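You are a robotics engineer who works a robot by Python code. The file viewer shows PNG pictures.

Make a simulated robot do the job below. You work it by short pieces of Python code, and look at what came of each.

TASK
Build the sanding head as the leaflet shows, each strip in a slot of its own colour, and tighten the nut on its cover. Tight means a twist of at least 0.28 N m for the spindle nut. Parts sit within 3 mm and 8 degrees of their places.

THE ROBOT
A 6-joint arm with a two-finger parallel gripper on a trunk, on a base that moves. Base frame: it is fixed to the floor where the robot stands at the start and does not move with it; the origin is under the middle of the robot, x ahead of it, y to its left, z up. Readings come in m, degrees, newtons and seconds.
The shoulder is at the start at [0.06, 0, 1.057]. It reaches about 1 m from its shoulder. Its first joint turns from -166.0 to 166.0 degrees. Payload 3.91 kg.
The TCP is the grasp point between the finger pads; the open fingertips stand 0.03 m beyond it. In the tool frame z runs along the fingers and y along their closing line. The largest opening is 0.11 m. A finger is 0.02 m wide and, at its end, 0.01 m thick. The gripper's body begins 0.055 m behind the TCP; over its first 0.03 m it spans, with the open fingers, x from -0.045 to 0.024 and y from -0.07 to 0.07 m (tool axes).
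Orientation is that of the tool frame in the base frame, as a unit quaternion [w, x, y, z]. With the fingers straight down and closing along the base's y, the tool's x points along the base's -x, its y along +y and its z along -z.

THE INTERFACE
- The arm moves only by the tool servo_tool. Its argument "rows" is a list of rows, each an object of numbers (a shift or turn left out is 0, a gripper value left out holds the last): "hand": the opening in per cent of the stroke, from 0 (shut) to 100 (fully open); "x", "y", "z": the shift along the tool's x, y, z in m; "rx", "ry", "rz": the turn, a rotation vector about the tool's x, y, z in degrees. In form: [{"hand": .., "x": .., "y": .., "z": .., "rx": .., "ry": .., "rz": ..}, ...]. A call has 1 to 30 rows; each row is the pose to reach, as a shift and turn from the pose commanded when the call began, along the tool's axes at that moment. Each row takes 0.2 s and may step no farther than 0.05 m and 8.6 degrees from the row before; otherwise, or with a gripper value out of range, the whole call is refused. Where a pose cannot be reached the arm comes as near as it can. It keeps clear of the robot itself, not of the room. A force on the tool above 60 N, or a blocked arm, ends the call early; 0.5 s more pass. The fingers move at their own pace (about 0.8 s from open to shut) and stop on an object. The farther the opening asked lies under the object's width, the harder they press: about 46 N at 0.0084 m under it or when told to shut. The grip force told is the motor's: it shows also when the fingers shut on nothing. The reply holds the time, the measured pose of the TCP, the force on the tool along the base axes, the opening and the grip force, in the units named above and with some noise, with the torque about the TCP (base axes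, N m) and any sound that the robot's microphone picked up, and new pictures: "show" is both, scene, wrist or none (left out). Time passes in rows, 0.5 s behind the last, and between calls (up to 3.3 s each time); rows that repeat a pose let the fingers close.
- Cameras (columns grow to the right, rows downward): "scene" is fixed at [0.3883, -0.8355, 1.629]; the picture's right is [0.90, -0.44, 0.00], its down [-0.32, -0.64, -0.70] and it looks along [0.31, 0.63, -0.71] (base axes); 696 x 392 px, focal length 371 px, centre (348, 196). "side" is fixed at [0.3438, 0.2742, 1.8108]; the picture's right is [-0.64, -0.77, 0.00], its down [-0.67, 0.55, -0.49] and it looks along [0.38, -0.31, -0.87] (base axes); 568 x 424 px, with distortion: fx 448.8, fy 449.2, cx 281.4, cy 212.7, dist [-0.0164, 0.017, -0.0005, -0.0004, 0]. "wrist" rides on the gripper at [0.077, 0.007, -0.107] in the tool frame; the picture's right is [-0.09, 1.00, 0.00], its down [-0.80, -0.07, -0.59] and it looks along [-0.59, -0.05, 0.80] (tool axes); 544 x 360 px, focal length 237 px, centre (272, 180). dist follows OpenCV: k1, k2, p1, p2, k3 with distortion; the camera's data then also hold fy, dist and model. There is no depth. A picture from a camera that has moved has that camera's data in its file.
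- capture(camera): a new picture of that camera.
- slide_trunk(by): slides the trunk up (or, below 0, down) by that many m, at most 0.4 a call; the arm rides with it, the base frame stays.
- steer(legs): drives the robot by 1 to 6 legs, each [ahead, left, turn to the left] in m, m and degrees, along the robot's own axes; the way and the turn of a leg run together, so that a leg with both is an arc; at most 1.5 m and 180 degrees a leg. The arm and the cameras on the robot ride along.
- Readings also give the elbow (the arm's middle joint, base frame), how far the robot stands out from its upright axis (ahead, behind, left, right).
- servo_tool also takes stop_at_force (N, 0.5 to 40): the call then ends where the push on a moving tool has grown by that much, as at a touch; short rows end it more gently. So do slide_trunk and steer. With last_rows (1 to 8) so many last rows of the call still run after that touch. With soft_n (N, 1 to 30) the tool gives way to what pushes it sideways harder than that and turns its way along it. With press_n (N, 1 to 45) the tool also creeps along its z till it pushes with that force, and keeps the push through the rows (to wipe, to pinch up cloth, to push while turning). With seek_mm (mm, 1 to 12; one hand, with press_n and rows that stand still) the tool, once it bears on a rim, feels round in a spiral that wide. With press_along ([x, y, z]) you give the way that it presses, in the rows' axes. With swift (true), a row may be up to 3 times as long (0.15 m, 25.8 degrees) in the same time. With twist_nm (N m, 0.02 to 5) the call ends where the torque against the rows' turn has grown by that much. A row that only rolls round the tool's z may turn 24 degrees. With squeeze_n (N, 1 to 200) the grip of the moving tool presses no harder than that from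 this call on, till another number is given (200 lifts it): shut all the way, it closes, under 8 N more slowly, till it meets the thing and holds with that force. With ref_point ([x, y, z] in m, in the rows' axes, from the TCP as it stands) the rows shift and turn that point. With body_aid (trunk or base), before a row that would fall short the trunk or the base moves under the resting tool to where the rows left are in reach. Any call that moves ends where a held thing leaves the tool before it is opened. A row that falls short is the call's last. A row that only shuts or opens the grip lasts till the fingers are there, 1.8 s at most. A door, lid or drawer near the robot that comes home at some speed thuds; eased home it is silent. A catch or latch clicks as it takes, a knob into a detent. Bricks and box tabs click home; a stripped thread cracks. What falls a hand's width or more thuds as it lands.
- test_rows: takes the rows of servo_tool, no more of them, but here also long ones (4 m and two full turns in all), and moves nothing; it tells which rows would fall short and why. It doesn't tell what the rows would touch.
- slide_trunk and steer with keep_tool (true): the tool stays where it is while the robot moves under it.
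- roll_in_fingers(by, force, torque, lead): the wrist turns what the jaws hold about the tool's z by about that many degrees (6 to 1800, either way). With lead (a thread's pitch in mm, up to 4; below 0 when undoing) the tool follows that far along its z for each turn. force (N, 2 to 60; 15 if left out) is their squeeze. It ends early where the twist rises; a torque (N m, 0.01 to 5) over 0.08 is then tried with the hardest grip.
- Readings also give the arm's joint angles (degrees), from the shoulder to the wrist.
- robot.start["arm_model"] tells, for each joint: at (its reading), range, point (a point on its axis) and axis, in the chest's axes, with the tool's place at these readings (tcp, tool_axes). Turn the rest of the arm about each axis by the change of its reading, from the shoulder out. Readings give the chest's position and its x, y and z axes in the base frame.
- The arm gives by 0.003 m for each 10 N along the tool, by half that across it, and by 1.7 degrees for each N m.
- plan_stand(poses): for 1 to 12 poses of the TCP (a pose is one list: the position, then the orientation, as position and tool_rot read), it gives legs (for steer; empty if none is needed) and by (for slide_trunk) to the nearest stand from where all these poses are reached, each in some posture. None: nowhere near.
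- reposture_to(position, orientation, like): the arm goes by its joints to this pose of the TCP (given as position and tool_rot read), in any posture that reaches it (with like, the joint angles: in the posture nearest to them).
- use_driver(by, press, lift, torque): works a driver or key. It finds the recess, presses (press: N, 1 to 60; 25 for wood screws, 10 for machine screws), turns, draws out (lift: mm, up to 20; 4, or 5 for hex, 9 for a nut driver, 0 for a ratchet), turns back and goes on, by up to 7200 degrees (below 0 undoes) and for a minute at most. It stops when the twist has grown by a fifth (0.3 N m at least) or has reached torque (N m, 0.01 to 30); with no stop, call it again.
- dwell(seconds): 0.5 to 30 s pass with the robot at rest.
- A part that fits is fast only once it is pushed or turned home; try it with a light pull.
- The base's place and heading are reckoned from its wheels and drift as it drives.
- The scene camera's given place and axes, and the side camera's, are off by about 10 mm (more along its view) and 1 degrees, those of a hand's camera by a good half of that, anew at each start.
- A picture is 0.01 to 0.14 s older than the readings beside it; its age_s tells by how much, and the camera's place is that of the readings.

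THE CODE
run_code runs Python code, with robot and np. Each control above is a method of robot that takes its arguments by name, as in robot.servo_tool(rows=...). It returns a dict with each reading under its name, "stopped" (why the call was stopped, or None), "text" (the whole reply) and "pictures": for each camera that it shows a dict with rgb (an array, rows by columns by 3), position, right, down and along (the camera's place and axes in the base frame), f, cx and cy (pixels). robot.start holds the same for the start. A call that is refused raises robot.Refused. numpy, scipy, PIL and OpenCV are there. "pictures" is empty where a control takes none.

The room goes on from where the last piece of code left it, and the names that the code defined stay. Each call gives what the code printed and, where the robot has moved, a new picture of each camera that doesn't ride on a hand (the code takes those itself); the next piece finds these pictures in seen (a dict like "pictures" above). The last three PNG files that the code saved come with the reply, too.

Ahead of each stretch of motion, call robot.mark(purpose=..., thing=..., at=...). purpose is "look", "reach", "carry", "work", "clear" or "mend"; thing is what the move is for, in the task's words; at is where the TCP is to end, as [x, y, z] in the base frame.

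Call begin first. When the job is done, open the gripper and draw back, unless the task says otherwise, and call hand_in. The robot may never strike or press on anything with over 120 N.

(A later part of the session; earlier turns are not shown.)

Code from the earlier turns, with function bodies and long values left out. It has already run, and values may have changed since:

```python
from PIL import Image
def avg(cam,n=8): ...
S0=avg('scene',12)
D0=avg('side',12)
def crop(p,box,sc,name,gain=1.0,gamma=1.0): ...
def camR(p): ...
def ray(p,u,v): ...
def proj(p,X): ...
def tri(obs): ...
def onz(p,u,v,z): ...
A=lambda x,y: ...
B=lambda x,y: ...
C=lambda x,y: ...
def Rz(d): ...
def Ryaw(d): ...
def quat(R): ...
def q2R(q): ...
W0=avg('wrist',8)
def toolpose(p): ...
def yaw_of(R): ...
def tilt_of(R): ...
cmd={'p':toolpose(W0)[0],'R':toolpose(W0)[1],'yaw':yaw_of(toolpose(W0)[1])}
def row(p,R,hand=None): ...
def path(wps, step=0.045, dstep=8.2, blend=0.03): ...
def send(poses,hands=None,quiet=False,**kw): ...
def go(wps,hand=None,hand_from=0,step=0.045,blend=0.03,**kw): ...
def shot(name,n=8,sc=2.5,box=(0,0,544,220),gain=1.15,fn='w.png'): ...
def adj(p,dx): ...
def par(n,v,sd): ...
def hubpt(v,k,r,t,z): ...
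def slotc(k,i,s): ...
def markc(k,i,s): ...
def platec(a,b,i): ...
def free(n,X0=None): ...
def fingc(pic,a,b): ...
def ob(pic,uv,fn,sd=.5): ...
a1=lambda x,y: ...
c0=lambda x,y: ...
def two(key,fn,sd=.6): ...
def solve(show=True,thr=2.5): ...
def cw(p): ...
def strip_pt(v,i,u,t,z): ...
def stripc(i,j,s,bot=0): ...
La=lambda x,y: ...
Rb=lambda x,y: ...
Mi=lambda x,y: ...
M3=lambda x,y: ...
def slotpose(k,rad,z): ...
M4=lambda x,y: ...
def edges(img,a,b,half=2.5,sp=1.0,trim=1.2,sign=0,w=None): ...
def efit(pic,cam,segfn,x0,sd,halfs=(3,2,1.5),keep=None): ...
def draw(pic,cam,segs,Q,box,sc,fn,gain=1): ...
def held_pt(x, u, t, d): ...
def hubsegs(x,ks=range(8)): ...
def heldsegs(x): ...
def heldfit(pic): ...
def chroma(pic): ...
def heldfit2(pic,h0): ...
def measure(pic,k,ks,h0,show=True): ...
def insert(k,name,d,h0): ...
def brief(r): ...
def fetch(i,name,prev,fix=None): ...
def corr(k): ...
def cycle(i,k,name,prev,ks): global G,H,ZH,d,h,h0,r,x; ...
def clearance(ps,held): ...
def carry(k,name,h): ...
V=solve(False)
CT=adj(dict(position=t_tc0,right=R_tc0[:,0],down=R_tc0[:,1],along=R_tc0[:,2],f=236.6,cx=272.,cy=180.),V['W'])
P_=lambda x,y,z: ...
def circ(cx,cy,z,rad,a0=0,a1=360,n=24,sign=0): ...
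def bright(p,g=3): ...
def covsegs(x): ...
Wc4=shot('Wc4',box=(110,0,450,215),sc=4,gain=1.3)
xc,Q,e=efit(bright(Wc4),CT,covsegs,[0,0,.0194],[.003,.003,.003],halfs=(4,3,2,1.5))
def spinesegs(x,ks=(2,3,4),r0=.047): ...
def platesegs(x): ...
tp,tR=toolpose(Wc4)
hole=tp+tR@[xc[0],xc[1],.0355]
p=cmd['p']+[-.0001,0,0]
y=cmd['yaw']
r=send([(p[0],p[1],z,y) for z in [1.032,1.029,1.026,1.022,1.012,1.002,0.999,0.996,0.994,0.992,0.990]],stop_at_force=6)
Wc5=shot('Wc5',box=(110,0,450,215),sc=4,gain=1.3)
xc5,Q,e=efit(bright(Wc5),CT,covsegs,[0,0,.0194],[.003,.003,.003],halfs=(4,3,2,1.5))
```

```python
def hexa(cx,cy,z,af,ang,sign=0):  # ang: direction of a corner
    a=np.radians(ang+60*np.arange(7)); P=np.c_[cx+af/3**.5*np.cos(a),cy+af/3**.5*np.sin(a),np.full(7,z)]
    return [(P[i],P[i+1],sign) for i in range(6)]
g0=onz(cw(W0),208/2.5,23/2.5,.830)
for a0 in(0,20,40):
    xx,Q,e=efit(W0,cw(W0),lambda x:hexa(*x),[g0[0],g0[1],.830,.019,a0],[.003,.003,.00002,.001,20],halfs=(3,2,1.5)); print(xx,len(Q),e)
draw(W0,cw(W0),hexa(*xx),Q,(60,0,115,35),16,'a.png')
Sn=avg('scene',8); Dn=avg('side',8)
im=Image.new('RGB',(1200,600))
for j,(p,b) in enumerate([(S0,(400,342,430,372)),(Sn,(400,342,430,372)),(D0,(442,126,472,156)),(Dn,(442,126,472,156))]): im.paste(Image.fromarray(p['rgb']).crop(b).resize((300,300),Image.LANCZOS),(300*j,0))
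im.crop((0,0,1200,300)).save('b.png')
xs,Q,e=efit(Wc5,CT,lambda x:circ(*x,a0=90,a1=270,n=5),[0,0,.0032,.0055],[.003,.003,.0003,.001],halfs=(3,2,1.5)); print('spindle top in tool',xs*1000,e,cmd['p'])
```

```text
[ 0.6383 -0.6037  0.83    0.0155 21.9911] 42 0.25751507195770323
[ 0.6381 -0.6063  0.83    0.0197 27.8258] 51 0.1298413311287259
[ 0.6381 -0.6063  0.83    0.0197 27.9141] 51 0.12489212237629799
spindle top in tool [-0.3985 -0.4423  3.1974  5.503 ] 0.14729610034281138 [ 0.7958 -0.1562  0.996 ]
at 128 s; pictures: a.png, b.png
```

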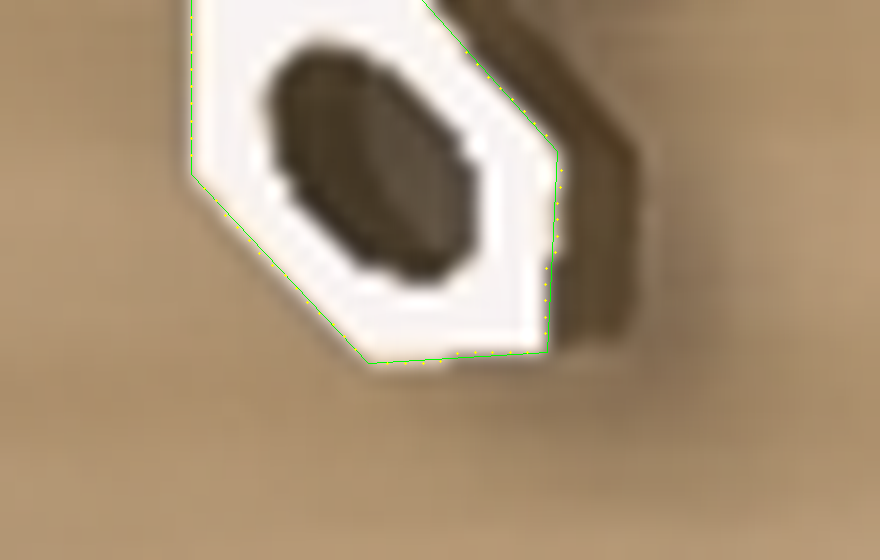

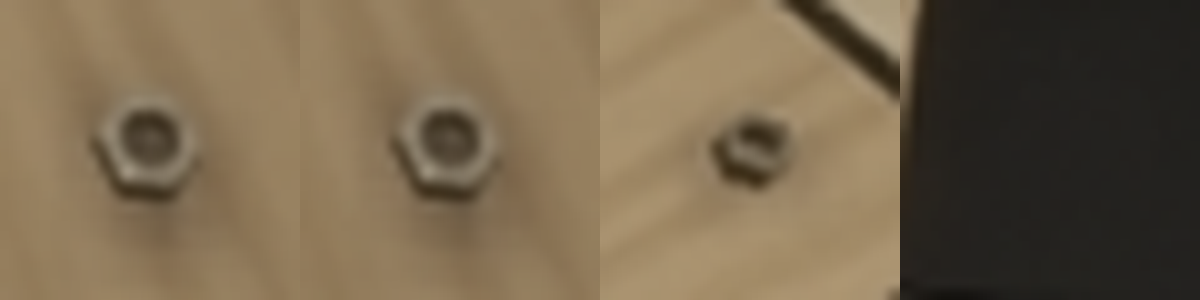

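```python
c=(*cmd['p'],cmd['yaw'])
robot.mark(purpose='clear',thing='cover',at=[float(v) for v in c[:3]])
send([c],[46],quiet=True)
robot.mark(purpose='reach',thing='spindle nut',at=[0.639,-0.606,0.878])
ps=path([(c[0],c[1],1.06,c[3]),(0.72,-0.37,1.03,-5),(0.639,-0.606,0.93,28),(0.639,-0.606,0.878,28)]); print(clearance(ps,False))
r=send(ps,[None]*5+[31]*(len(ps)-5))
Wn=shot('Wn',box=(170,40,400,215),sc=6,gain=1.1)
```

```text
[  0.  33.  33.  54.  55.  67.  95. 128. 163. 201. 241. 280. 319. 347. 353.]
t 132.7 pos [0.6389, -0.6085, 0.8769] F [0.3, 0.3, -0.4] T [0.0, -0.04, 0.0] w 0.035 g 0.1 J [48.3, 49.4, 0.0, 85.8, 0.3, 44.6, -76.6] stopped None
   cmd [ 0.639 -0.606  0.878] 28.0 cam-based [ 0.6381 -0.6074  0.8768] 28.14 [0.2289 0.1943]
at 133 s; pictures: scene, side, w.png
```

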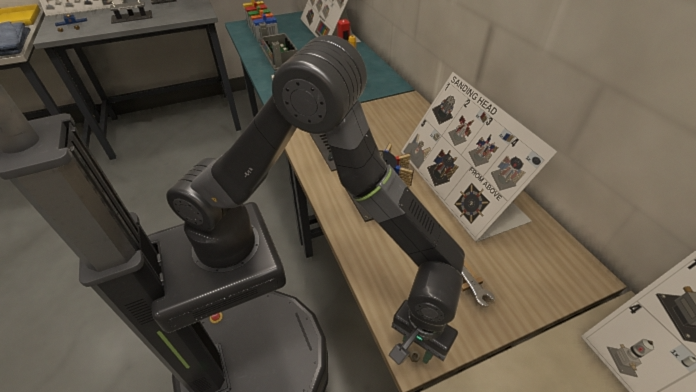

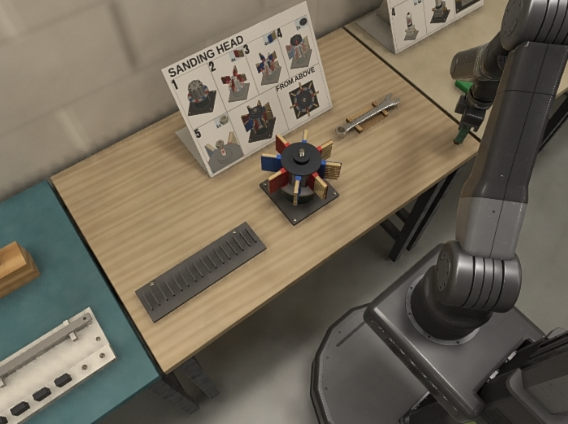

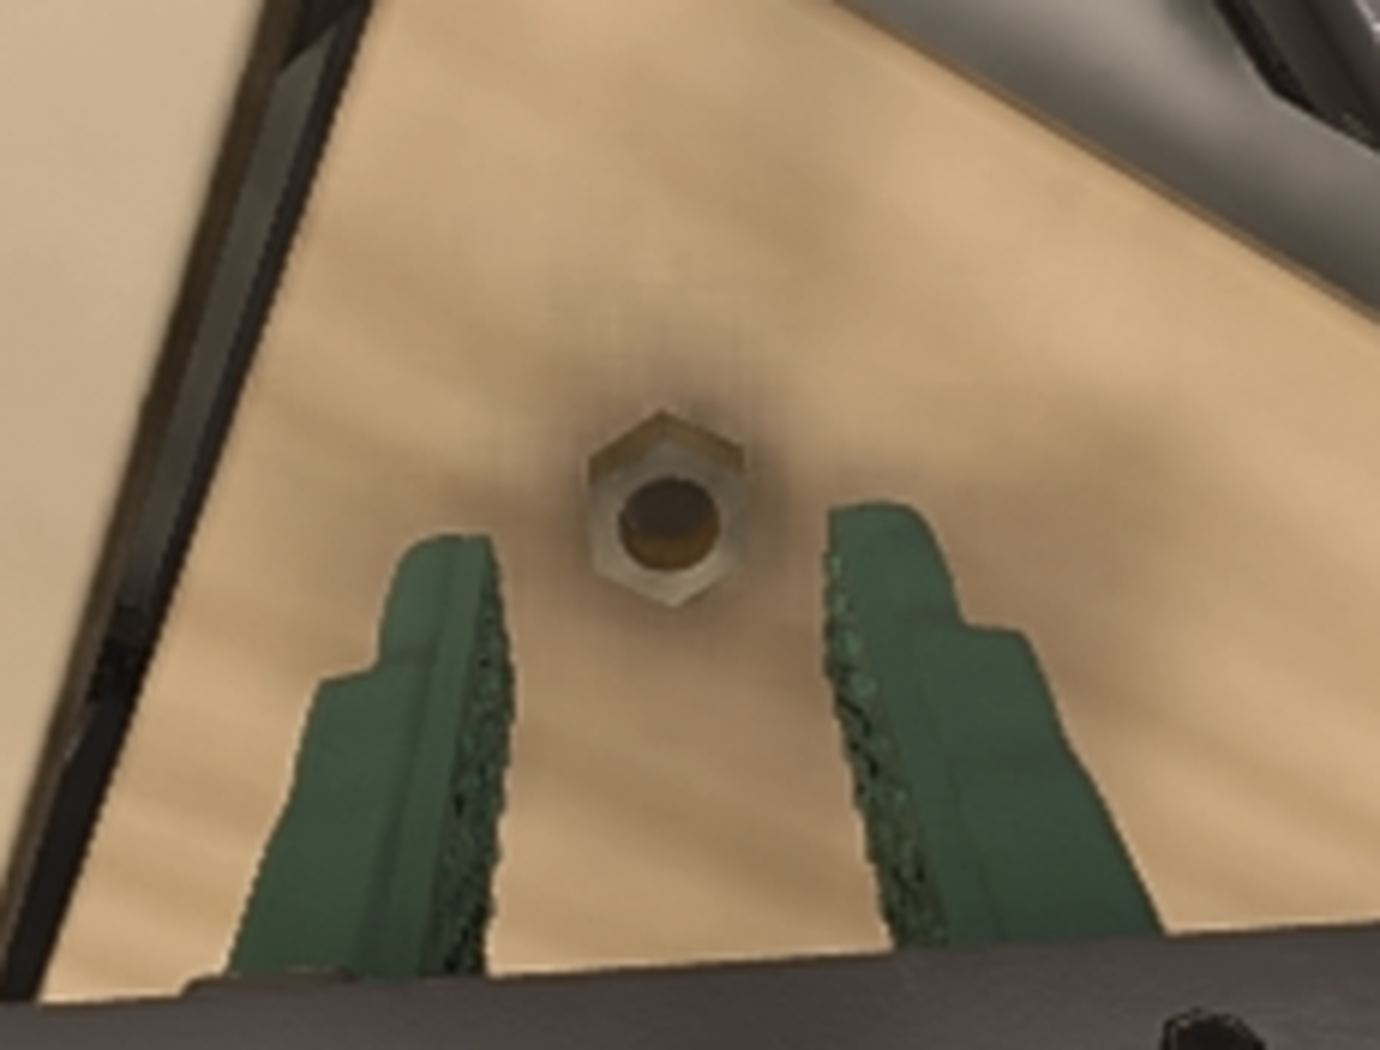

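```python
def nutsegs(x):  # tool frame: cx,cy,ztop,af,ang,height,hole r
    b=hexa(x[0],x[1],x[2]+x[5],x[3],x[4])
    return hexa(*x[:5])+[b[0],b[5]]+circ(x[0],x[1],x[2],x[6],n=10)
tp,tR=toolpose(Wn)
X,er=tri([(cw(Wn),170+669/6,40+524/6),(cw(W0),*proj(cw(W0),xx[:3])[0])]); print('tri',X,er,'tool',tR.T@(X-tp))
for z in(.045,.047,.049):
    o,dd=ray(CT,170+669/6,40+524/6); g0=o+dd*(z-o[2])/dd[2]
    xn,Q,e=efit(bright(Wn),CT,nutsegs,[g0[0],g0[1],z,.019,0,.01,.006],[.003,.003,.00002,.001,5,.002,.001],halfs=(2.5,2,1.5)); print(xn*1000,len(Q),e)
draw(Wn,CT,nutsegs(xn),Q,(255,100,310,150),18,'a.png',1.5)
```

```text
tri [ 0.6376 -0.6069  0.8285] [np.float64(0.0006), np.float64(0.0006)] tool [0.0005 0.0006 0.0483]
[  2.1597   1.0391  45.      18.5127 678.789    9.5631   6.0478] 125 0.12080562313354037
[  1.2518   1.0396  47.      18.746  677.3845   9.6858   6.1243] 125 0.12107009160977922
[  0.3441   1.0401  49.      18.9794 676.5638   9.8077   6.2009] 125 0.12181863915437208
at 133 s; pictures: a.png
```

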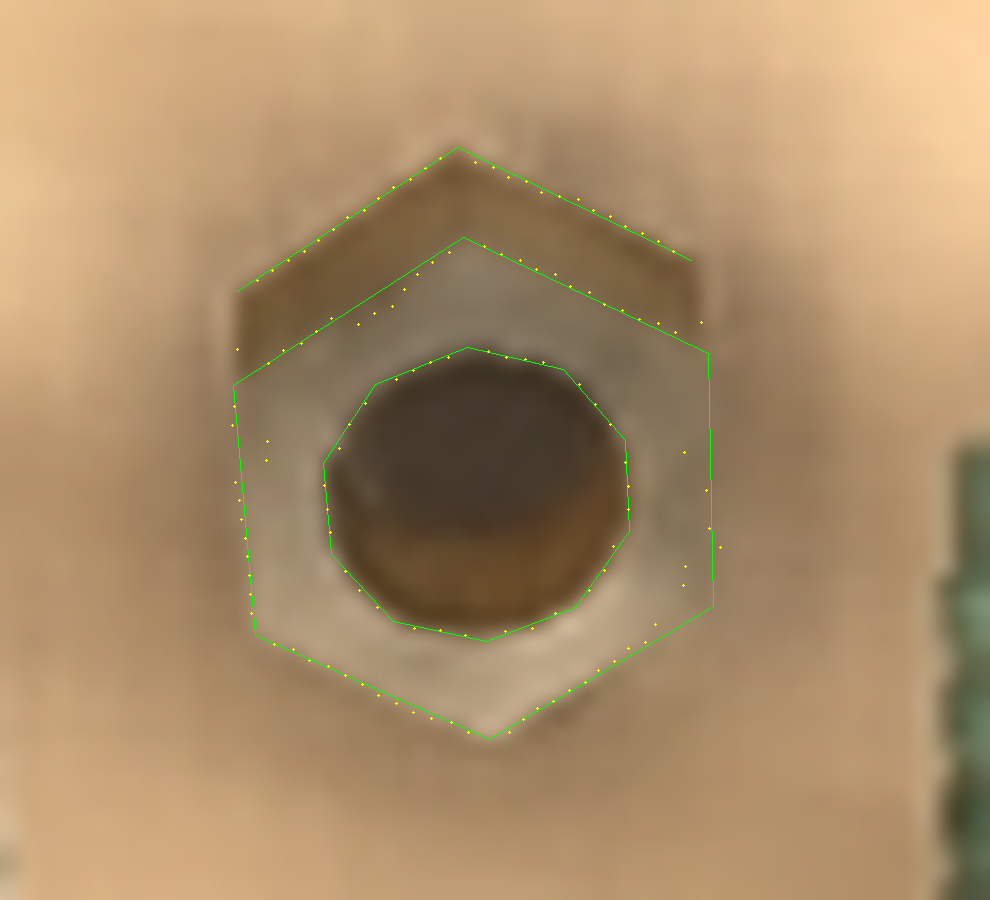

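```python
p=cmd['p']+cmd['R']@[.0011,.001,.025]; y=27.5
robot.mark(purpose='reach',thing='spindle nut',at=[float(v) for v in p])
r=go([(*p,y)],step=.014)
Wn2=shot('Wn2',box=(170,40,400,215),sc=4,gain=1.1)
for z in(.021,.0223,.024):
    xn,Q,e=efit(bright(Wn2),CT,nutsegs,[-(z-.0223)*.54,0,z,.0188,0,.0097,.0061],[.003,.003,.00002,.001,5,.002,.001],halfs=(3,2,1.5)); print(xn*1000,len(Q),e)
draw(Wn2,CT,nutsegs(xn),Q,(240,110,325,185),12,'a.png',1.5)
```

```text
t 133.8 pos [0.6386, -0.6071, 0.852] F [0.8, -1.5, -0.6] T [0.0, 0.02, 0.02] w 0.035 g 0.1 J [48.3, 52.0, 0.0, 86.2, 0.3, 41.8, -76.1] stopped None
   cmd [ 0.6376 -0.6056  0.853 ] 27.5 cam-based [ 0.6377 -0.6058  0.8514] 27.59 [0.1398 0.2277]
[  1.3813  -1.192   21.      18.7258 580.6758   9.4775   6.0741] 150 0.10354079611205402
[  0.6774  -1.2131  22.3     18.9072 581.4587   9.5706   6.1331] 150 0.1037989036669631
[ -0.2425  -1.2406  24.      19.1451 574.3415   9.6903   6.2103] 150 0.10336428512450813
at 134 s; pictures: scene, side, w.png, a.png
```

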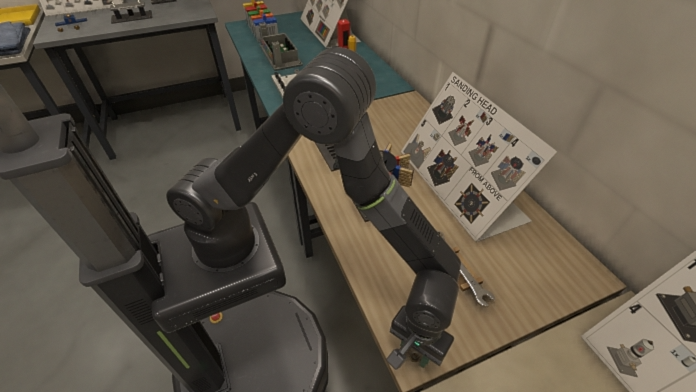

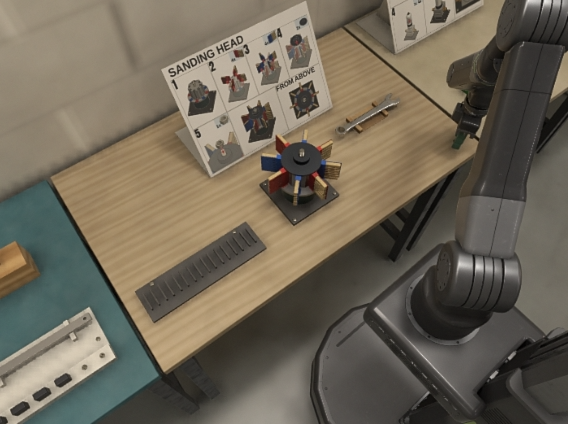

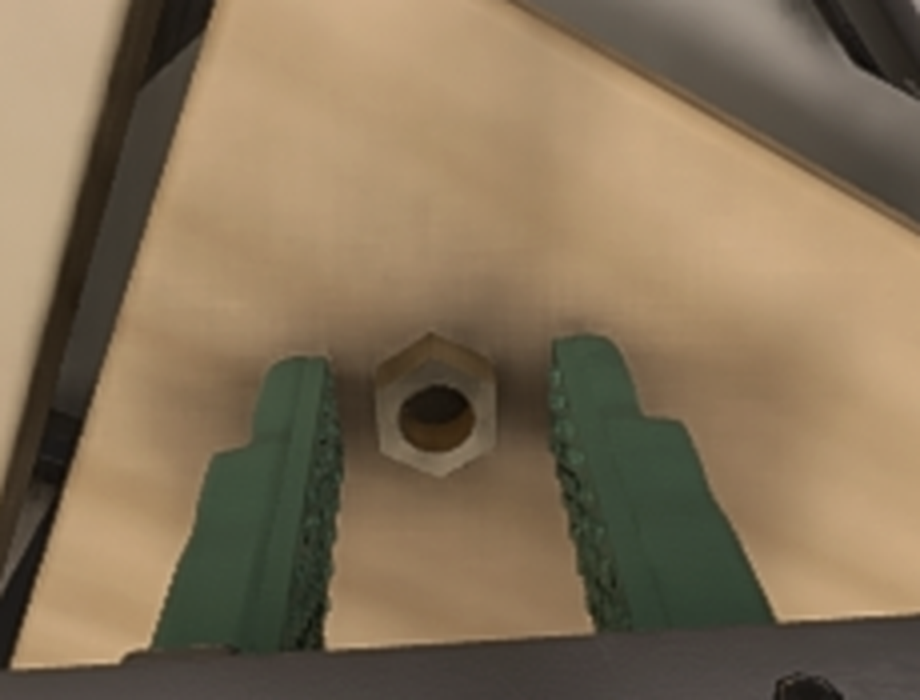

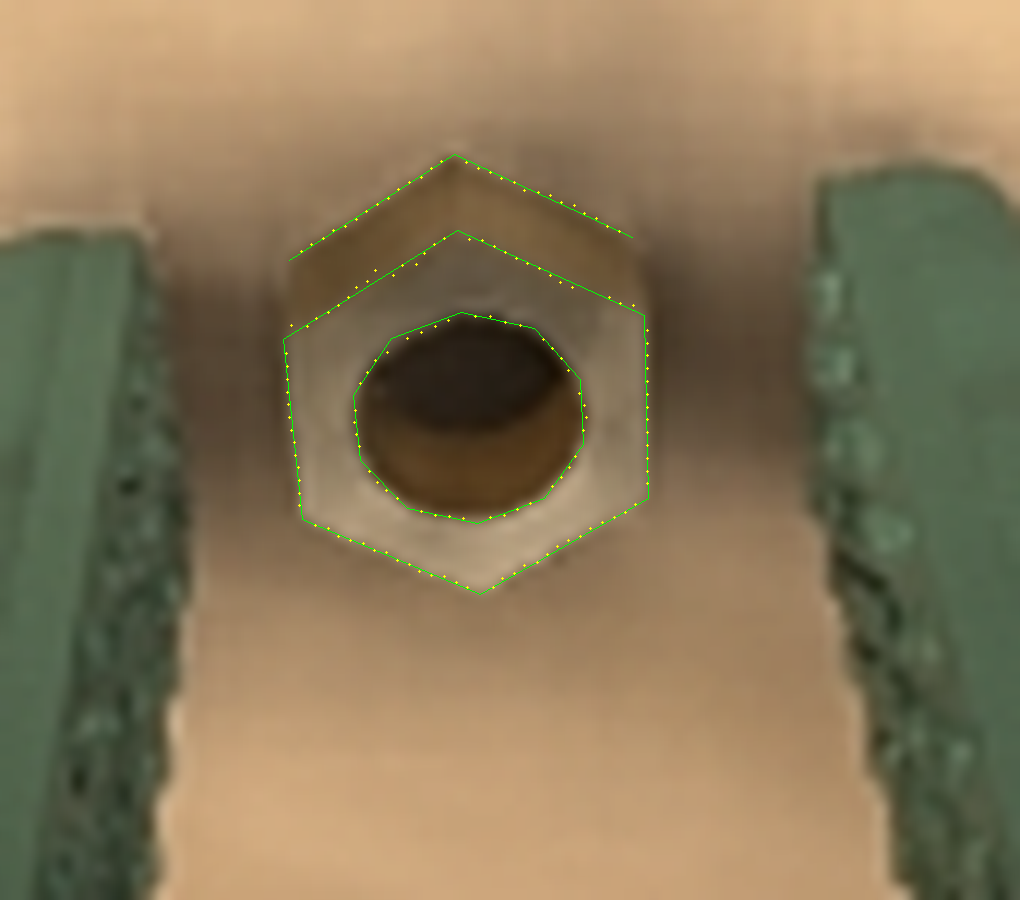

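```python
p=cmd['p']+cmd['R']@[.0005,-.0007,0]; q=(*p,27.2)
r=send([q,q],[None,0])
Wn3=shot('Wn3',box=(170,40,400,215),sc=4,gain=1.1)
xn,Q,e=efit(bright(Wn3),CT,nutsegs,[0,0,.0226,.01895,0,.0096,.00615],[.003,.003,.00002,.001,5,.002,.001],halfs=(3,2,1.5)); print(xn*1000,len(Q),e)
draw(Wn3,CT,nutsegs(xn),Q,(240,110,325,185),10,'w.png',1.5)
```

```text
t 134.7 pos [0.6392, -0.608, 0.8521] F [-0.6, 0.0, 0.8] T [-0.02, 0.04, 0.0] w 0.0179 g 45.5 J [48.3, 52.1, 0.0, 86.0, 0.3, 42.1, -75.7] stopped None
   cmd [ 0.6374 -0.6065  0.853 ] 27.2 cam-based [ 0.6365 -0.6069  0.8525] 27.09 [0.0878 0.4188]
[  0.4697  -0.0615  22.6     18.6817 353.731    9.9021   6.121 ] 148 0.14116710926947448
at 135 s; pictures: scene, side, w.png
```

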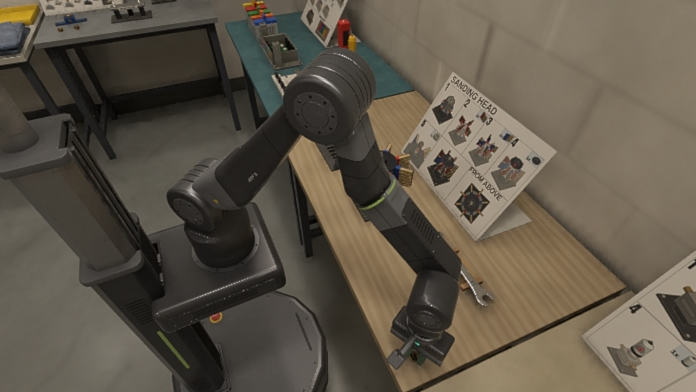

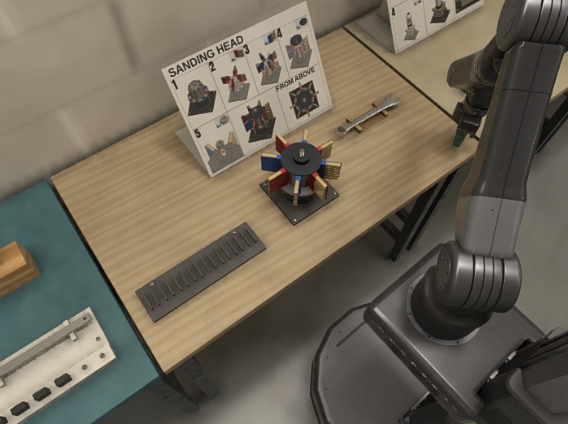

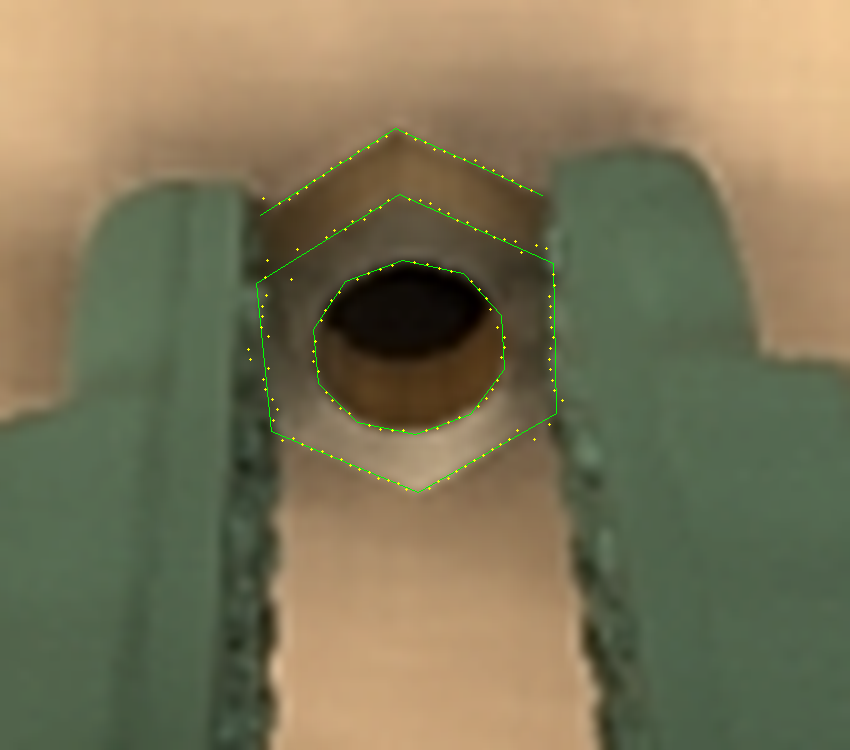

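```python
c=(*cmd['p'],cmd['yaw']); T=np.array([.7957,-.1561,1.033])-Ryaw(172)@[.0004,0,0]
robot.mark(purpose='carry',thing='spindle nut',at=[float(T[0]),float(T[1]),1.025])
ps=path([(c[0],c[1],0.93,c[3]),(0.72,-0.37,1.055,100),(T[0],T[1],1.06,172),(*T,172)]); print(len(ps),clearance(ps,False))
t=robot.test_rows(rows=[row(q[:3],Ryaw(q[3])) for q in ps]); print(t['text']); assert 'every row is in reach' in t['text']
r=send(ps)
Wn4=shot('Wn4',box=(130,0,430,215),sc=4.5,gain=1.5)
xn4,Q,e=efit(bright(Wn4),CT,nutsegs,xn,[.003,.003,.00002,.001,5,.002,.001],halfs=(2,1.5)); print(xn4*1000,len(Q),e)
```

```text
21 [352. 335. 312. 288. 265. 242. 218. 189. 163. 139. 117.  97.  80.  71.  69.  61.  45.  38.  38.  29.  12.]
every row is in reach
t 139.9 pos [0.7954, -0.1573, 1.0327] F [0.8, 0.6, 0.4] T [0.0, 0.0, 0.03] w 0.0179 g 46.1 J [-11.6, 27.7, 0.0, 92.2, -0.2, 60.0, -160.3] stopped None
   cmd [ 0.7953 -0.156   1.033 ] 172.0 cam-based [ 0.7942 -0.1561  1.033 ] 171.77 [ 0.0145 -0.0967]
[  0.52    -0.007   22.6     18.6016 685.4662  10.0956   6.1929] 145 0.17720119142620527
at 140 s; pictures: scene, side, w.png
```

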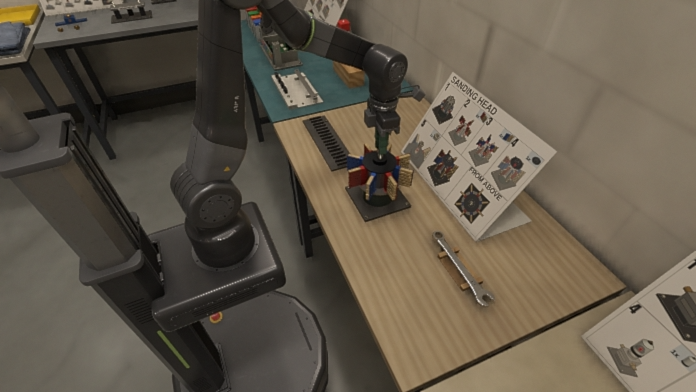

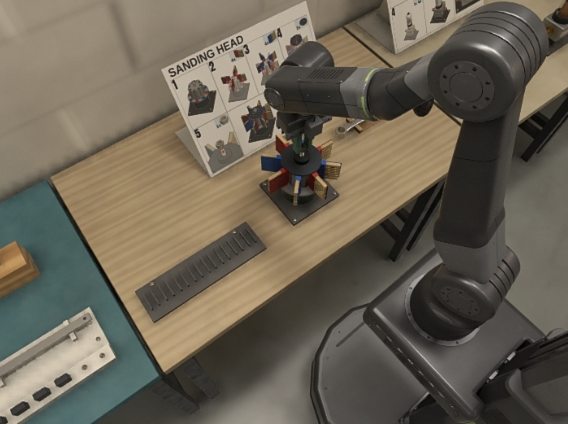

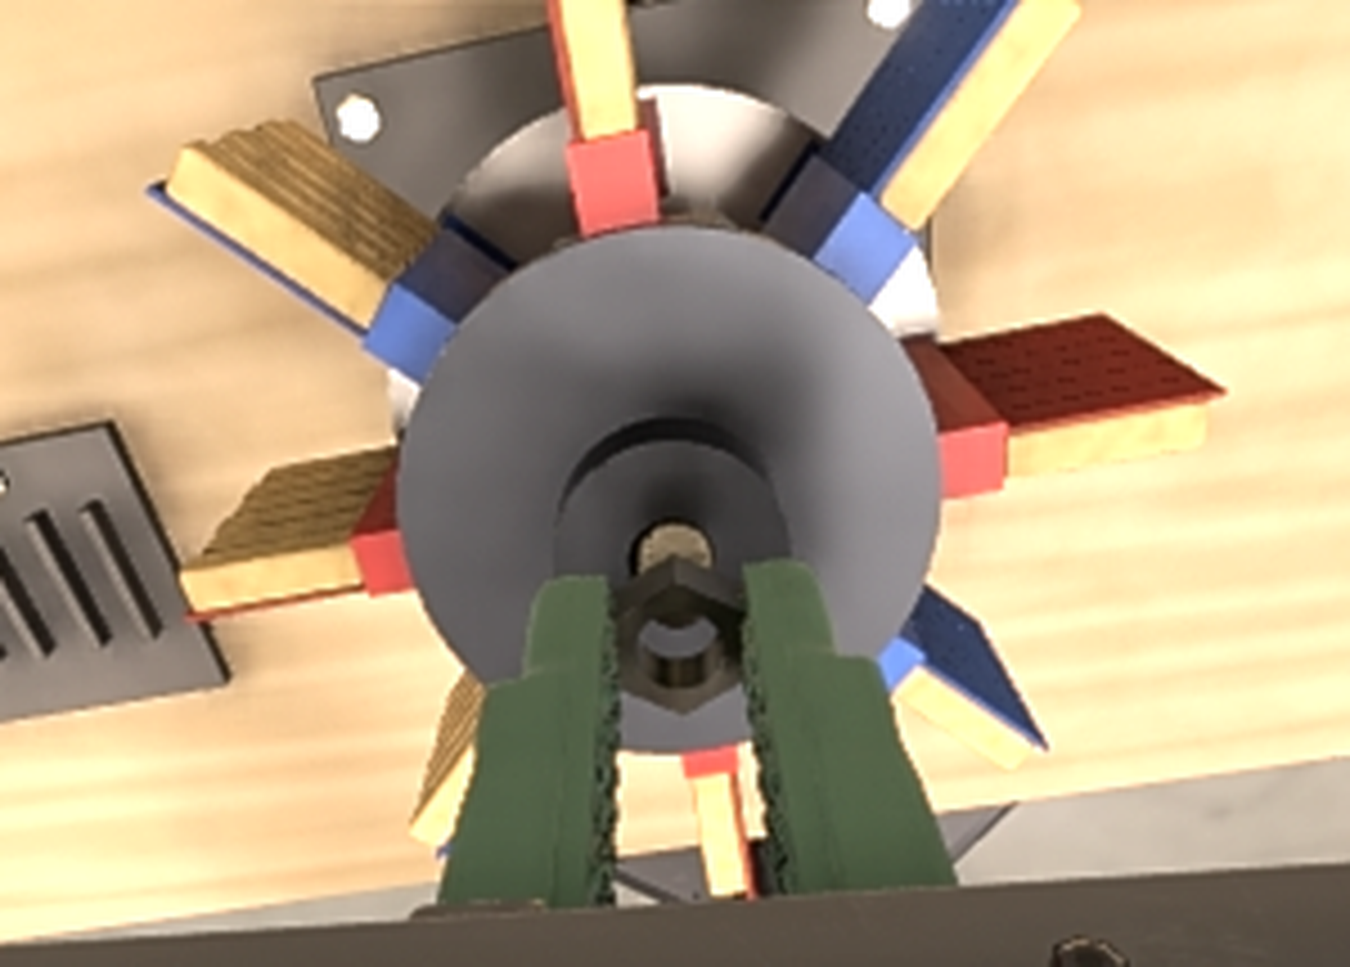

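```python
def covsegs2(x):
    return circ(x[0],x[1],x[2],.02,-70,70,8)+circ(x[0],x[1],x[2]+.013,.02,-45,45,6)+circ(x[0],x[1],x[2]+.013,.0482,170,190,3)+circ(x[0],x[1],x[2]+.013,.0482,20,135,16)+circ(x[0],x[1],x[2]+.013,.0482,-135,-20,16)
xv,Q,e=efit(bright(Wn4),CT,covsegs2,[0,0,.0565],[.003,.003,.003],halfs=(4,3,2,1.5)); print('cover in tool',xv*1000,len(Q),e)
def spinsegs(x,zb):
    cxy=CT['position'][:2]; dd=np.array(x[:2])-cxy; dd/=np.linalg.norm(dd); nn=np.array([-dd[1],dd[0]])*.006
    return [(np.r_[x[:2]+nn,zb-.001],np.r_[x[:2]+nn,zb-.008]),(np.r_[x[:2]-nn,zb-.001],np.r_[x[:2]-nn,zb-.008])]
xs,Q2,e=efit(bright(Wn4,1),CT,lambda x:spinsegs(x,xv[2]),xv[:2],[.0005,.002],halfs=(2,1.5)); print('spindle sides',xs*1000,len(Q2),e)
tp,tR=toolpose(Wn4)
def platesegs2(x):
    v={'hub':x[:3]}; z=x[3]-(V['ztop'][0]-V['zpl'][0]); c=lambda a,b:hubpt(v,0,a,b,z)
    return [(c(.075,.073),c(.075,.02)),(c(.074,.075),c(.06,.075)),(c(.01,-.075),c(-.005,-.075))]
for f in(lambda x:spinesegs(x,(0,1,7,2,6),.05),platesegs2):
    x_,Q3,e=efit(Wn4,cw(Wn4),f,[*V['hub'],tp[2]-xv[2]-.0162],[.003,.003,.2,.0001],halfs=(3,2,1.5)); print(x_,len(Q3),e,'spindle top in tool',tR.T@(np.r_[x_[:2],x_[3]+.0325]-tp)*1000)
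draw(Wn4,CT,covsegs2(xv)+spinsegs(xs,xv[2])+circ(xv[0],xs[1],xv[2]-.0162,.0055,n=16),np.r_[Q,Q2],(245,85,315,165),14,'a.png',1.8)
```

```text
cover in tool [-0.3816 -0.6952 56.5087] 271 0.1825824439230459
spindle sides [-0.3314 -0.132 ] 3 0.16700084943706084
[ 0.7959 -0.1561 -2.9025  0.9626] 174 0.20113389788889624 spindle top in tool [ 1.6908 -0.3168 37.8644]
[ 0.7945 -0.1558 -3.067   0.9602] 70 0.2062867932803245 spindle top in tool [ 0.2184 -0.4473 40.2218]
at 140 s; pictures: a.png
```

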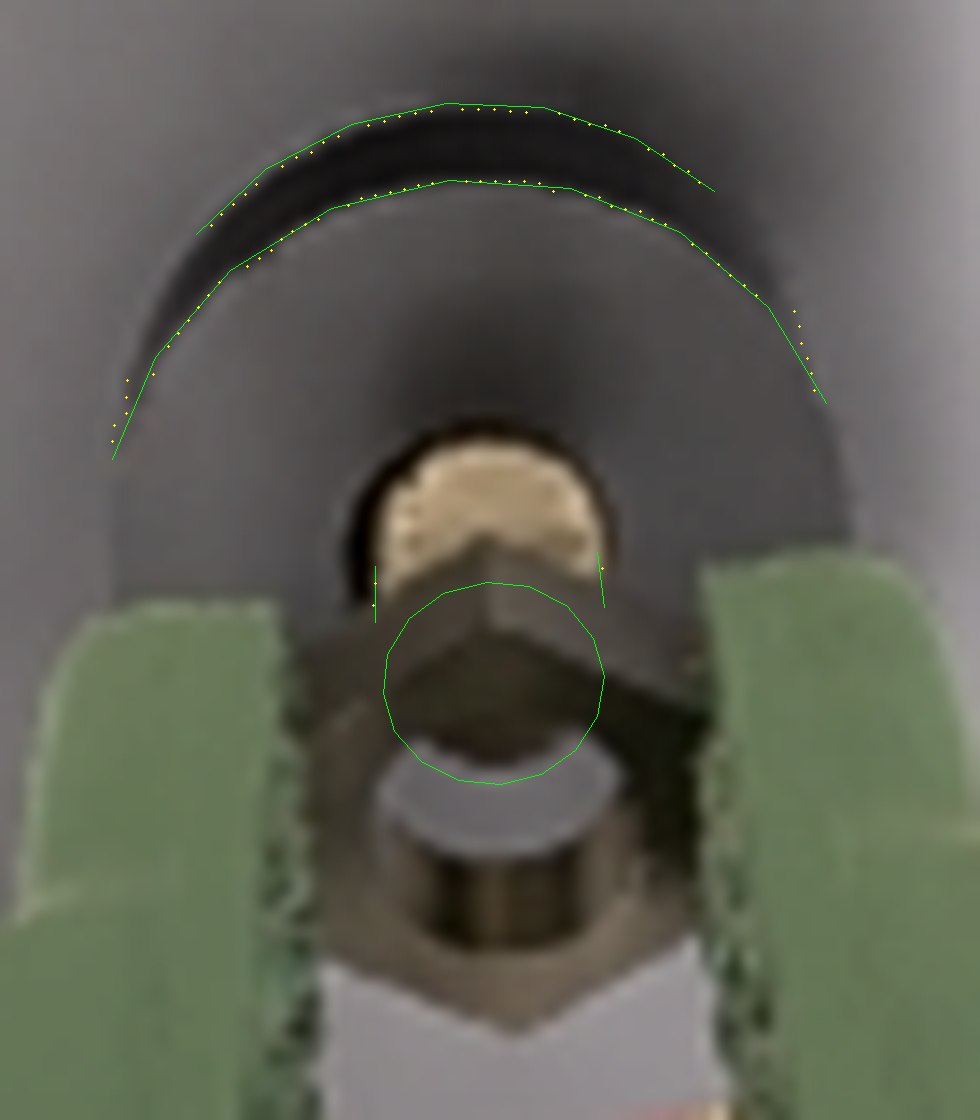

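```python
p=cmd['p']+cmd['R']@[-.0001,-.0002,0]; y=cmd['yaw']
r=send([(p[0],p[1],z,y) for z in [1.030,1.027,1.0255,1.024,1.023,1.022,1.021,1.020,1.019]],stop_at_force=4)
if r['stopped']: cmd['p'][2]=(r['tp'][2]+r['position'][2])/2+.0003
def nutlook(name,box=(230,85,335,185)):
    P=shot(name,box=box,sc=9,gain=1.8)
    xv,Q,e=efit(bright(P),CT,covsegs2,[0,0,toolpose(P)[0][2]-.9765],[.003,.003,.003],halfs=(4,3,2,1.5)); print('cover in tool',xv*1000,len(Q),round(e,2))
    return P,xv
Wn5,xv=nutlook('Wn5')
xn5,Q,e=efit(bright(Wn5),CT,nutsegs,xn,[.003,.003,.00002,.001,5,.002,.001],halfs=(2,1.5)); print(xn5*1000,len(Q),e)
```

```text
t 142.2 pos [0.7958, -0.1563, 1.0196] F [-1.0, 0.0, 0.3] T [-0.01, 0.02, 0.0] w 0.0179 g 46.1 J [-11.6, 28.9, 0.0, 93.0, -0.2, 57.9, -160.2] stopped None
   cmd [ 0.7952 -0.1558  1.019 ] 172.0 cam-based [ 0.7949 -0.1561  1.019 ] 171.86 [-0.0599 -0.1357]
cover in tool [-0.9376 -0.4582 42.571 ] 283 0.16
[   0.3373    0.0034   22.6      18.9087 1124.9589   10.2952    5.8584] 144 0.265956182481844
at 142 s; pictures: scene, side, w.png
```

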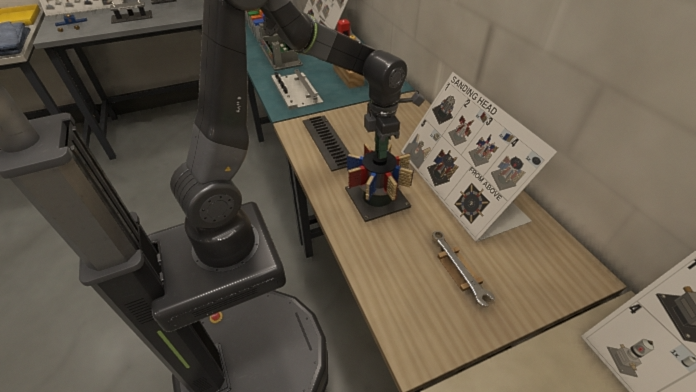

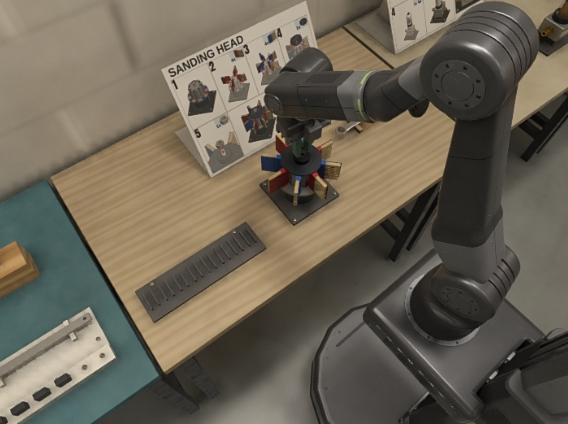

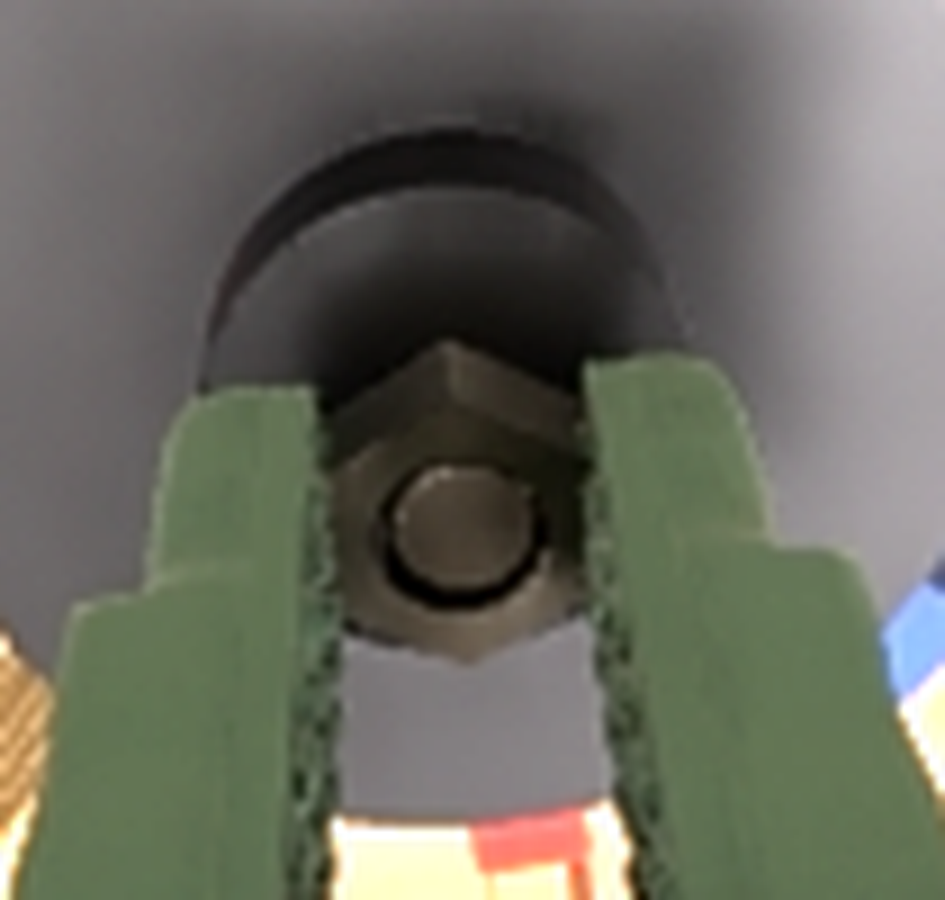

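```python
p=cmd['p'].copy(); y=cmd['yaw']
r=send([(p[0],p[1],z,y) for z in np.arange(1.0178,1.0065,-.0012)],stop_at_force=4)
if r['stopped']: cmd['p'][2]=(r['tp'][2]+r['position'][2])/2
Wn6,xv=nutlook('Wn6')
xn6,Q,e=efit(bright(Wn6),CT,nutsegs,xn,[.003,.003,.00002,.001,5,.002,.001],halfs=(2,1.5)); print(xn6*1000,len(Q),e)
```

```text
t 143.1 pos [0.7957, -0.1566, 1.0165] F [-1.1, -2.6, -0.4] T [-0.03, 0.06, 0.02] w 0.0179 g 46.5 J [-11.6, 29.0, 0.0, 93.1, -0.3, 57.8, -160.2] stopped stopped in row 2: the force on the tool changed by as much as was asked; the commanded pose now lies on the row's line, as far along as the tool got
   cmd [ 0.7952 -0.1558  1.007 ] 172.0 cam-based [ 0.7962 -0.1566  1.0177] 171.87 [-0.0014 -0.2364]
cover in tool [-0.7377 -0.8193 41.4999] 288 0.15
[   0.3302   -0.1241   22.6      19.2747 2044.0765   10.2502    5.5253] 146 0.42777671395135375
at 143 s; pictures: scene, side, w.png
```

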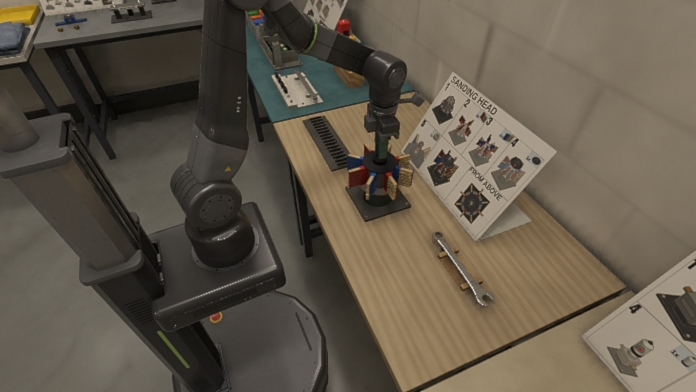

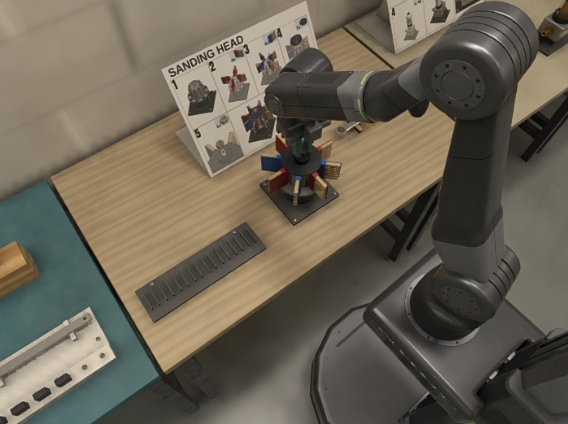

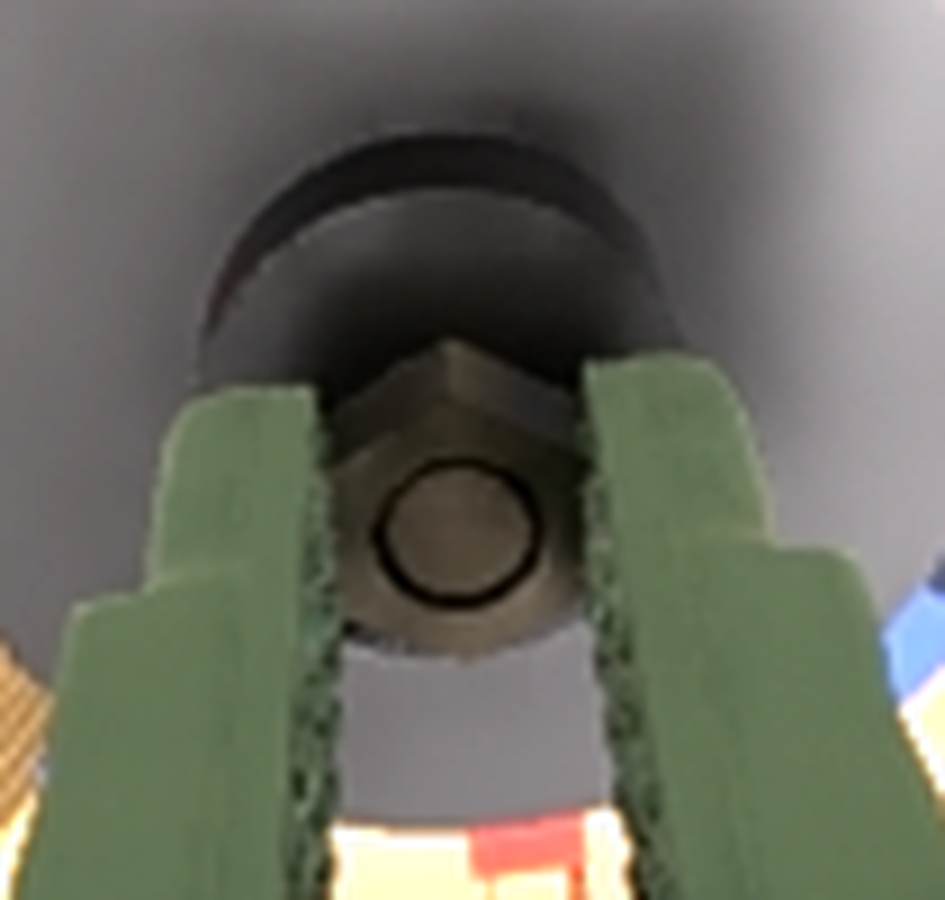

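```python
robot.mark(purpose='work',thing='spindle nut',at=[0.7952,-0.156,1.009])
rows=[dict(rz=float(a)) for a in np.r_[10,np.linspace(30,308,13),320]]
print(robot.test_rows(rows=rows)['text'])
r=robot.servo_tool(rows=rows,press_n=3,twist_nm=0.25); print(r['text'])
Wn7,xv=nutlook('Wn7'); print(toolpose(Wn7)[0],yaw_of(toolpose(Wn7)[1]))
```

```text
every row is in reach
t: 146.9
position: [0.7953, -0.1571, 1.0179]
tool_rot: [0.0, 0.961, 0.276, -0.001]
wrist_force: [0.4, -1.9, 1.7]
torque: [-0.04, -0.02, 0.05]
gripper_width: 0.0179
grip_force: 45.9
joint angles: [-11.5, 29.3, 0.0, 93.0, -0.1, 57.8, 159.3]
elbow: [0.5092, -0.1476, 1.4596]
joints allow a turn about the tool's z of: [10.0, -330.0]
trunk travel left (down, up): [-0.472, 0.068]
robot x, y, heading: [0.2911, -0.1848, -0.1]
stands out: [0.605, 0.28, 0.28, 0.28]
chest position: [0.2869, -0.1804, 1.0572]
chest axes: [[1.0, -0.0018, -0.0009], [0.0018, 1.0, 0.0], [0.0009, 0.0, 1.0]]
cover in tool [-0.0471 -0.8613 39.9073] 281 0.2
[ 0.7953 -0.1565  1.0172] -147.77080776751015
at 147 s; pictures: scene, side, w.png
```

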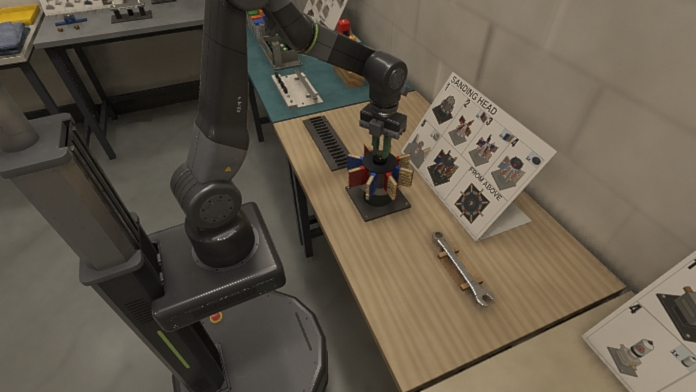

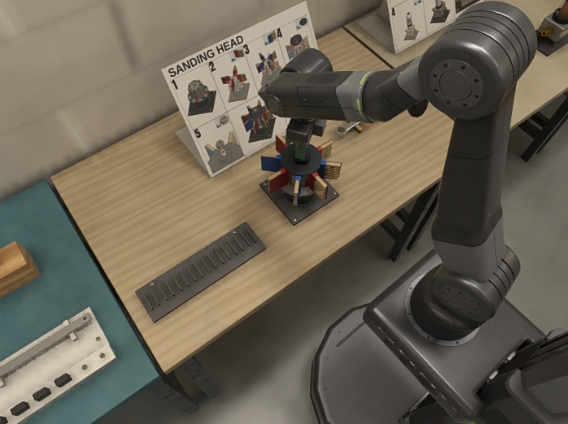

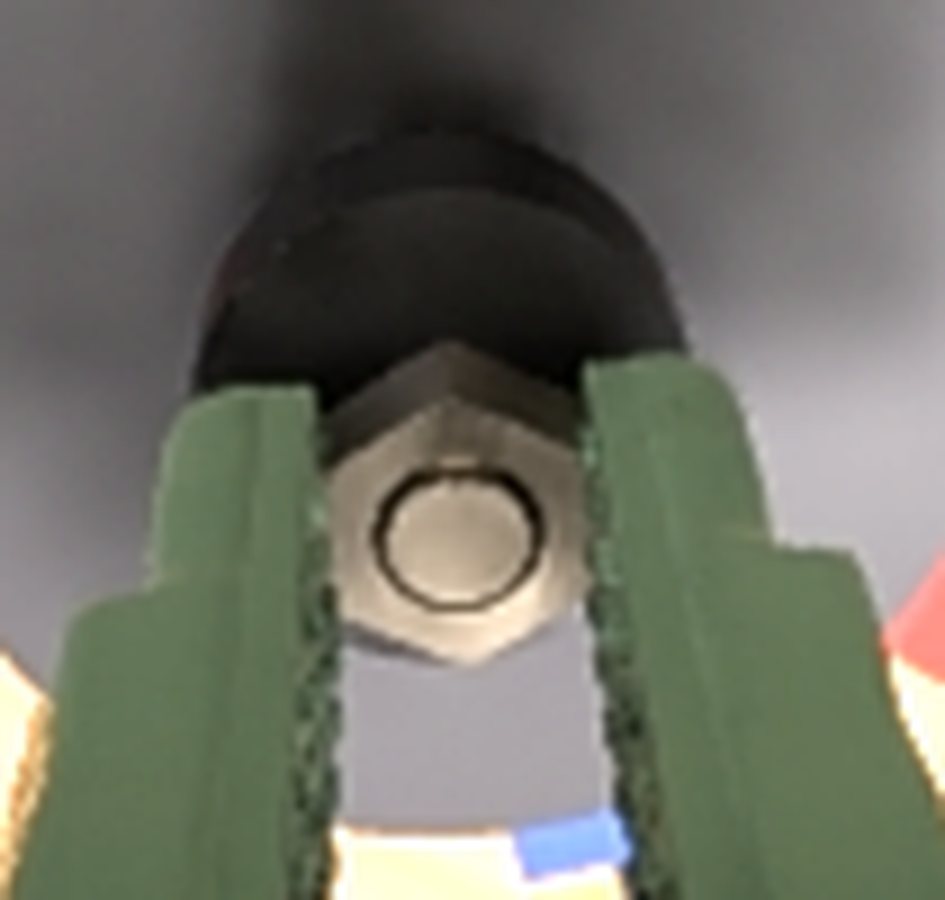

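```python
PITCH=.00175
def backstroke(dz=0.,ang=300):
    n=int(np.ceil((ang-14)/23))
    A_=np.r_[np.linspace(0,ang-14,n+1)[1:],ang]
    rows=[dict(z=dz,hand=26)]+[dict(z=dz,rz=-float(a)) for a in A_]+[dict(z=dz,rz=-ang),dict(z=dz,rz=-ang,hand=0)]
    if dz: rows=[dict(hand=26)]+rows
    r=robot.servo_tool(rows=rows); brief(r); return r
def fwdstroke(A_,tw=.2):
    r=robot.servo_tool(rows=[dict(rz=float(a),z=float(a/360*PITCH)) for a in A_],twist_nm=tw); brief(r); return r
def nutfit(P,z=.0226):
    # height of the nut in the hand, taking it to be on the tool's axis
    x_,Q,e=efit(bright(P),CT,lambda x:hexa(*x),[.0004,0,z,.0189,0],[.00002,.001,.002,.0001,5],halfs=(2.5,2,1.5)); print('nut in tool',x_[:4]*1000,x_[4],len(Q),round(e,2)); return x_
nutfit(Wn7)
r=backstroke(-.0005)
P,xv=nutlook('Wn8'); nutfit(P)
try:
    r=fwdstroke(np.r_[np.linspace(22,286,13),300])
except robot.Refused as e: print('refused',e)
P,xv=nutlook('Wn9'); nutfit(P)
```

```text
nut in tool [ 0.4002 -0.0819 23.2287 18.9046] -0.8911554648525558 84 0.17
t 151.6 pos [0.7967, -0.1572, 1.0164] F [0.0, 0.5, -0.2] T [-0.03, 0.02, -0.02] w 0.0179 g 45.7 J [-11.5, 29.3, 0.0, 93.1, -0.1, 57.6, -140.7] stopped None
    {'mean force': [-0.3, -0.14, 0.05]}
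cover in tool [-1.1348 -0.6263 38.9331] 293 0.19
nut in tool [ 0.3991  0.066  21.691  18.7408] -1.0216993877344092 73 0.36
t 154.7 pos [0.7972, -0.1572, 1.0142] F [-0.4, -1.5, 0.9] T [0.0, -0.03, 0.02] w 0.0179 g 45.8 J [-11.5, 29.4, 0.0, 93.2, 0.0, 57.4, 159.4] stopped None
cover in tool [-0.3498 -0.8418 37.4704] 283 0.17
nut in tool [ 0.4001  0.039  21.8171 18.9259] -0.43236050126562436 84 0.21
at 155 s; pictures: scene, side, w.png
```

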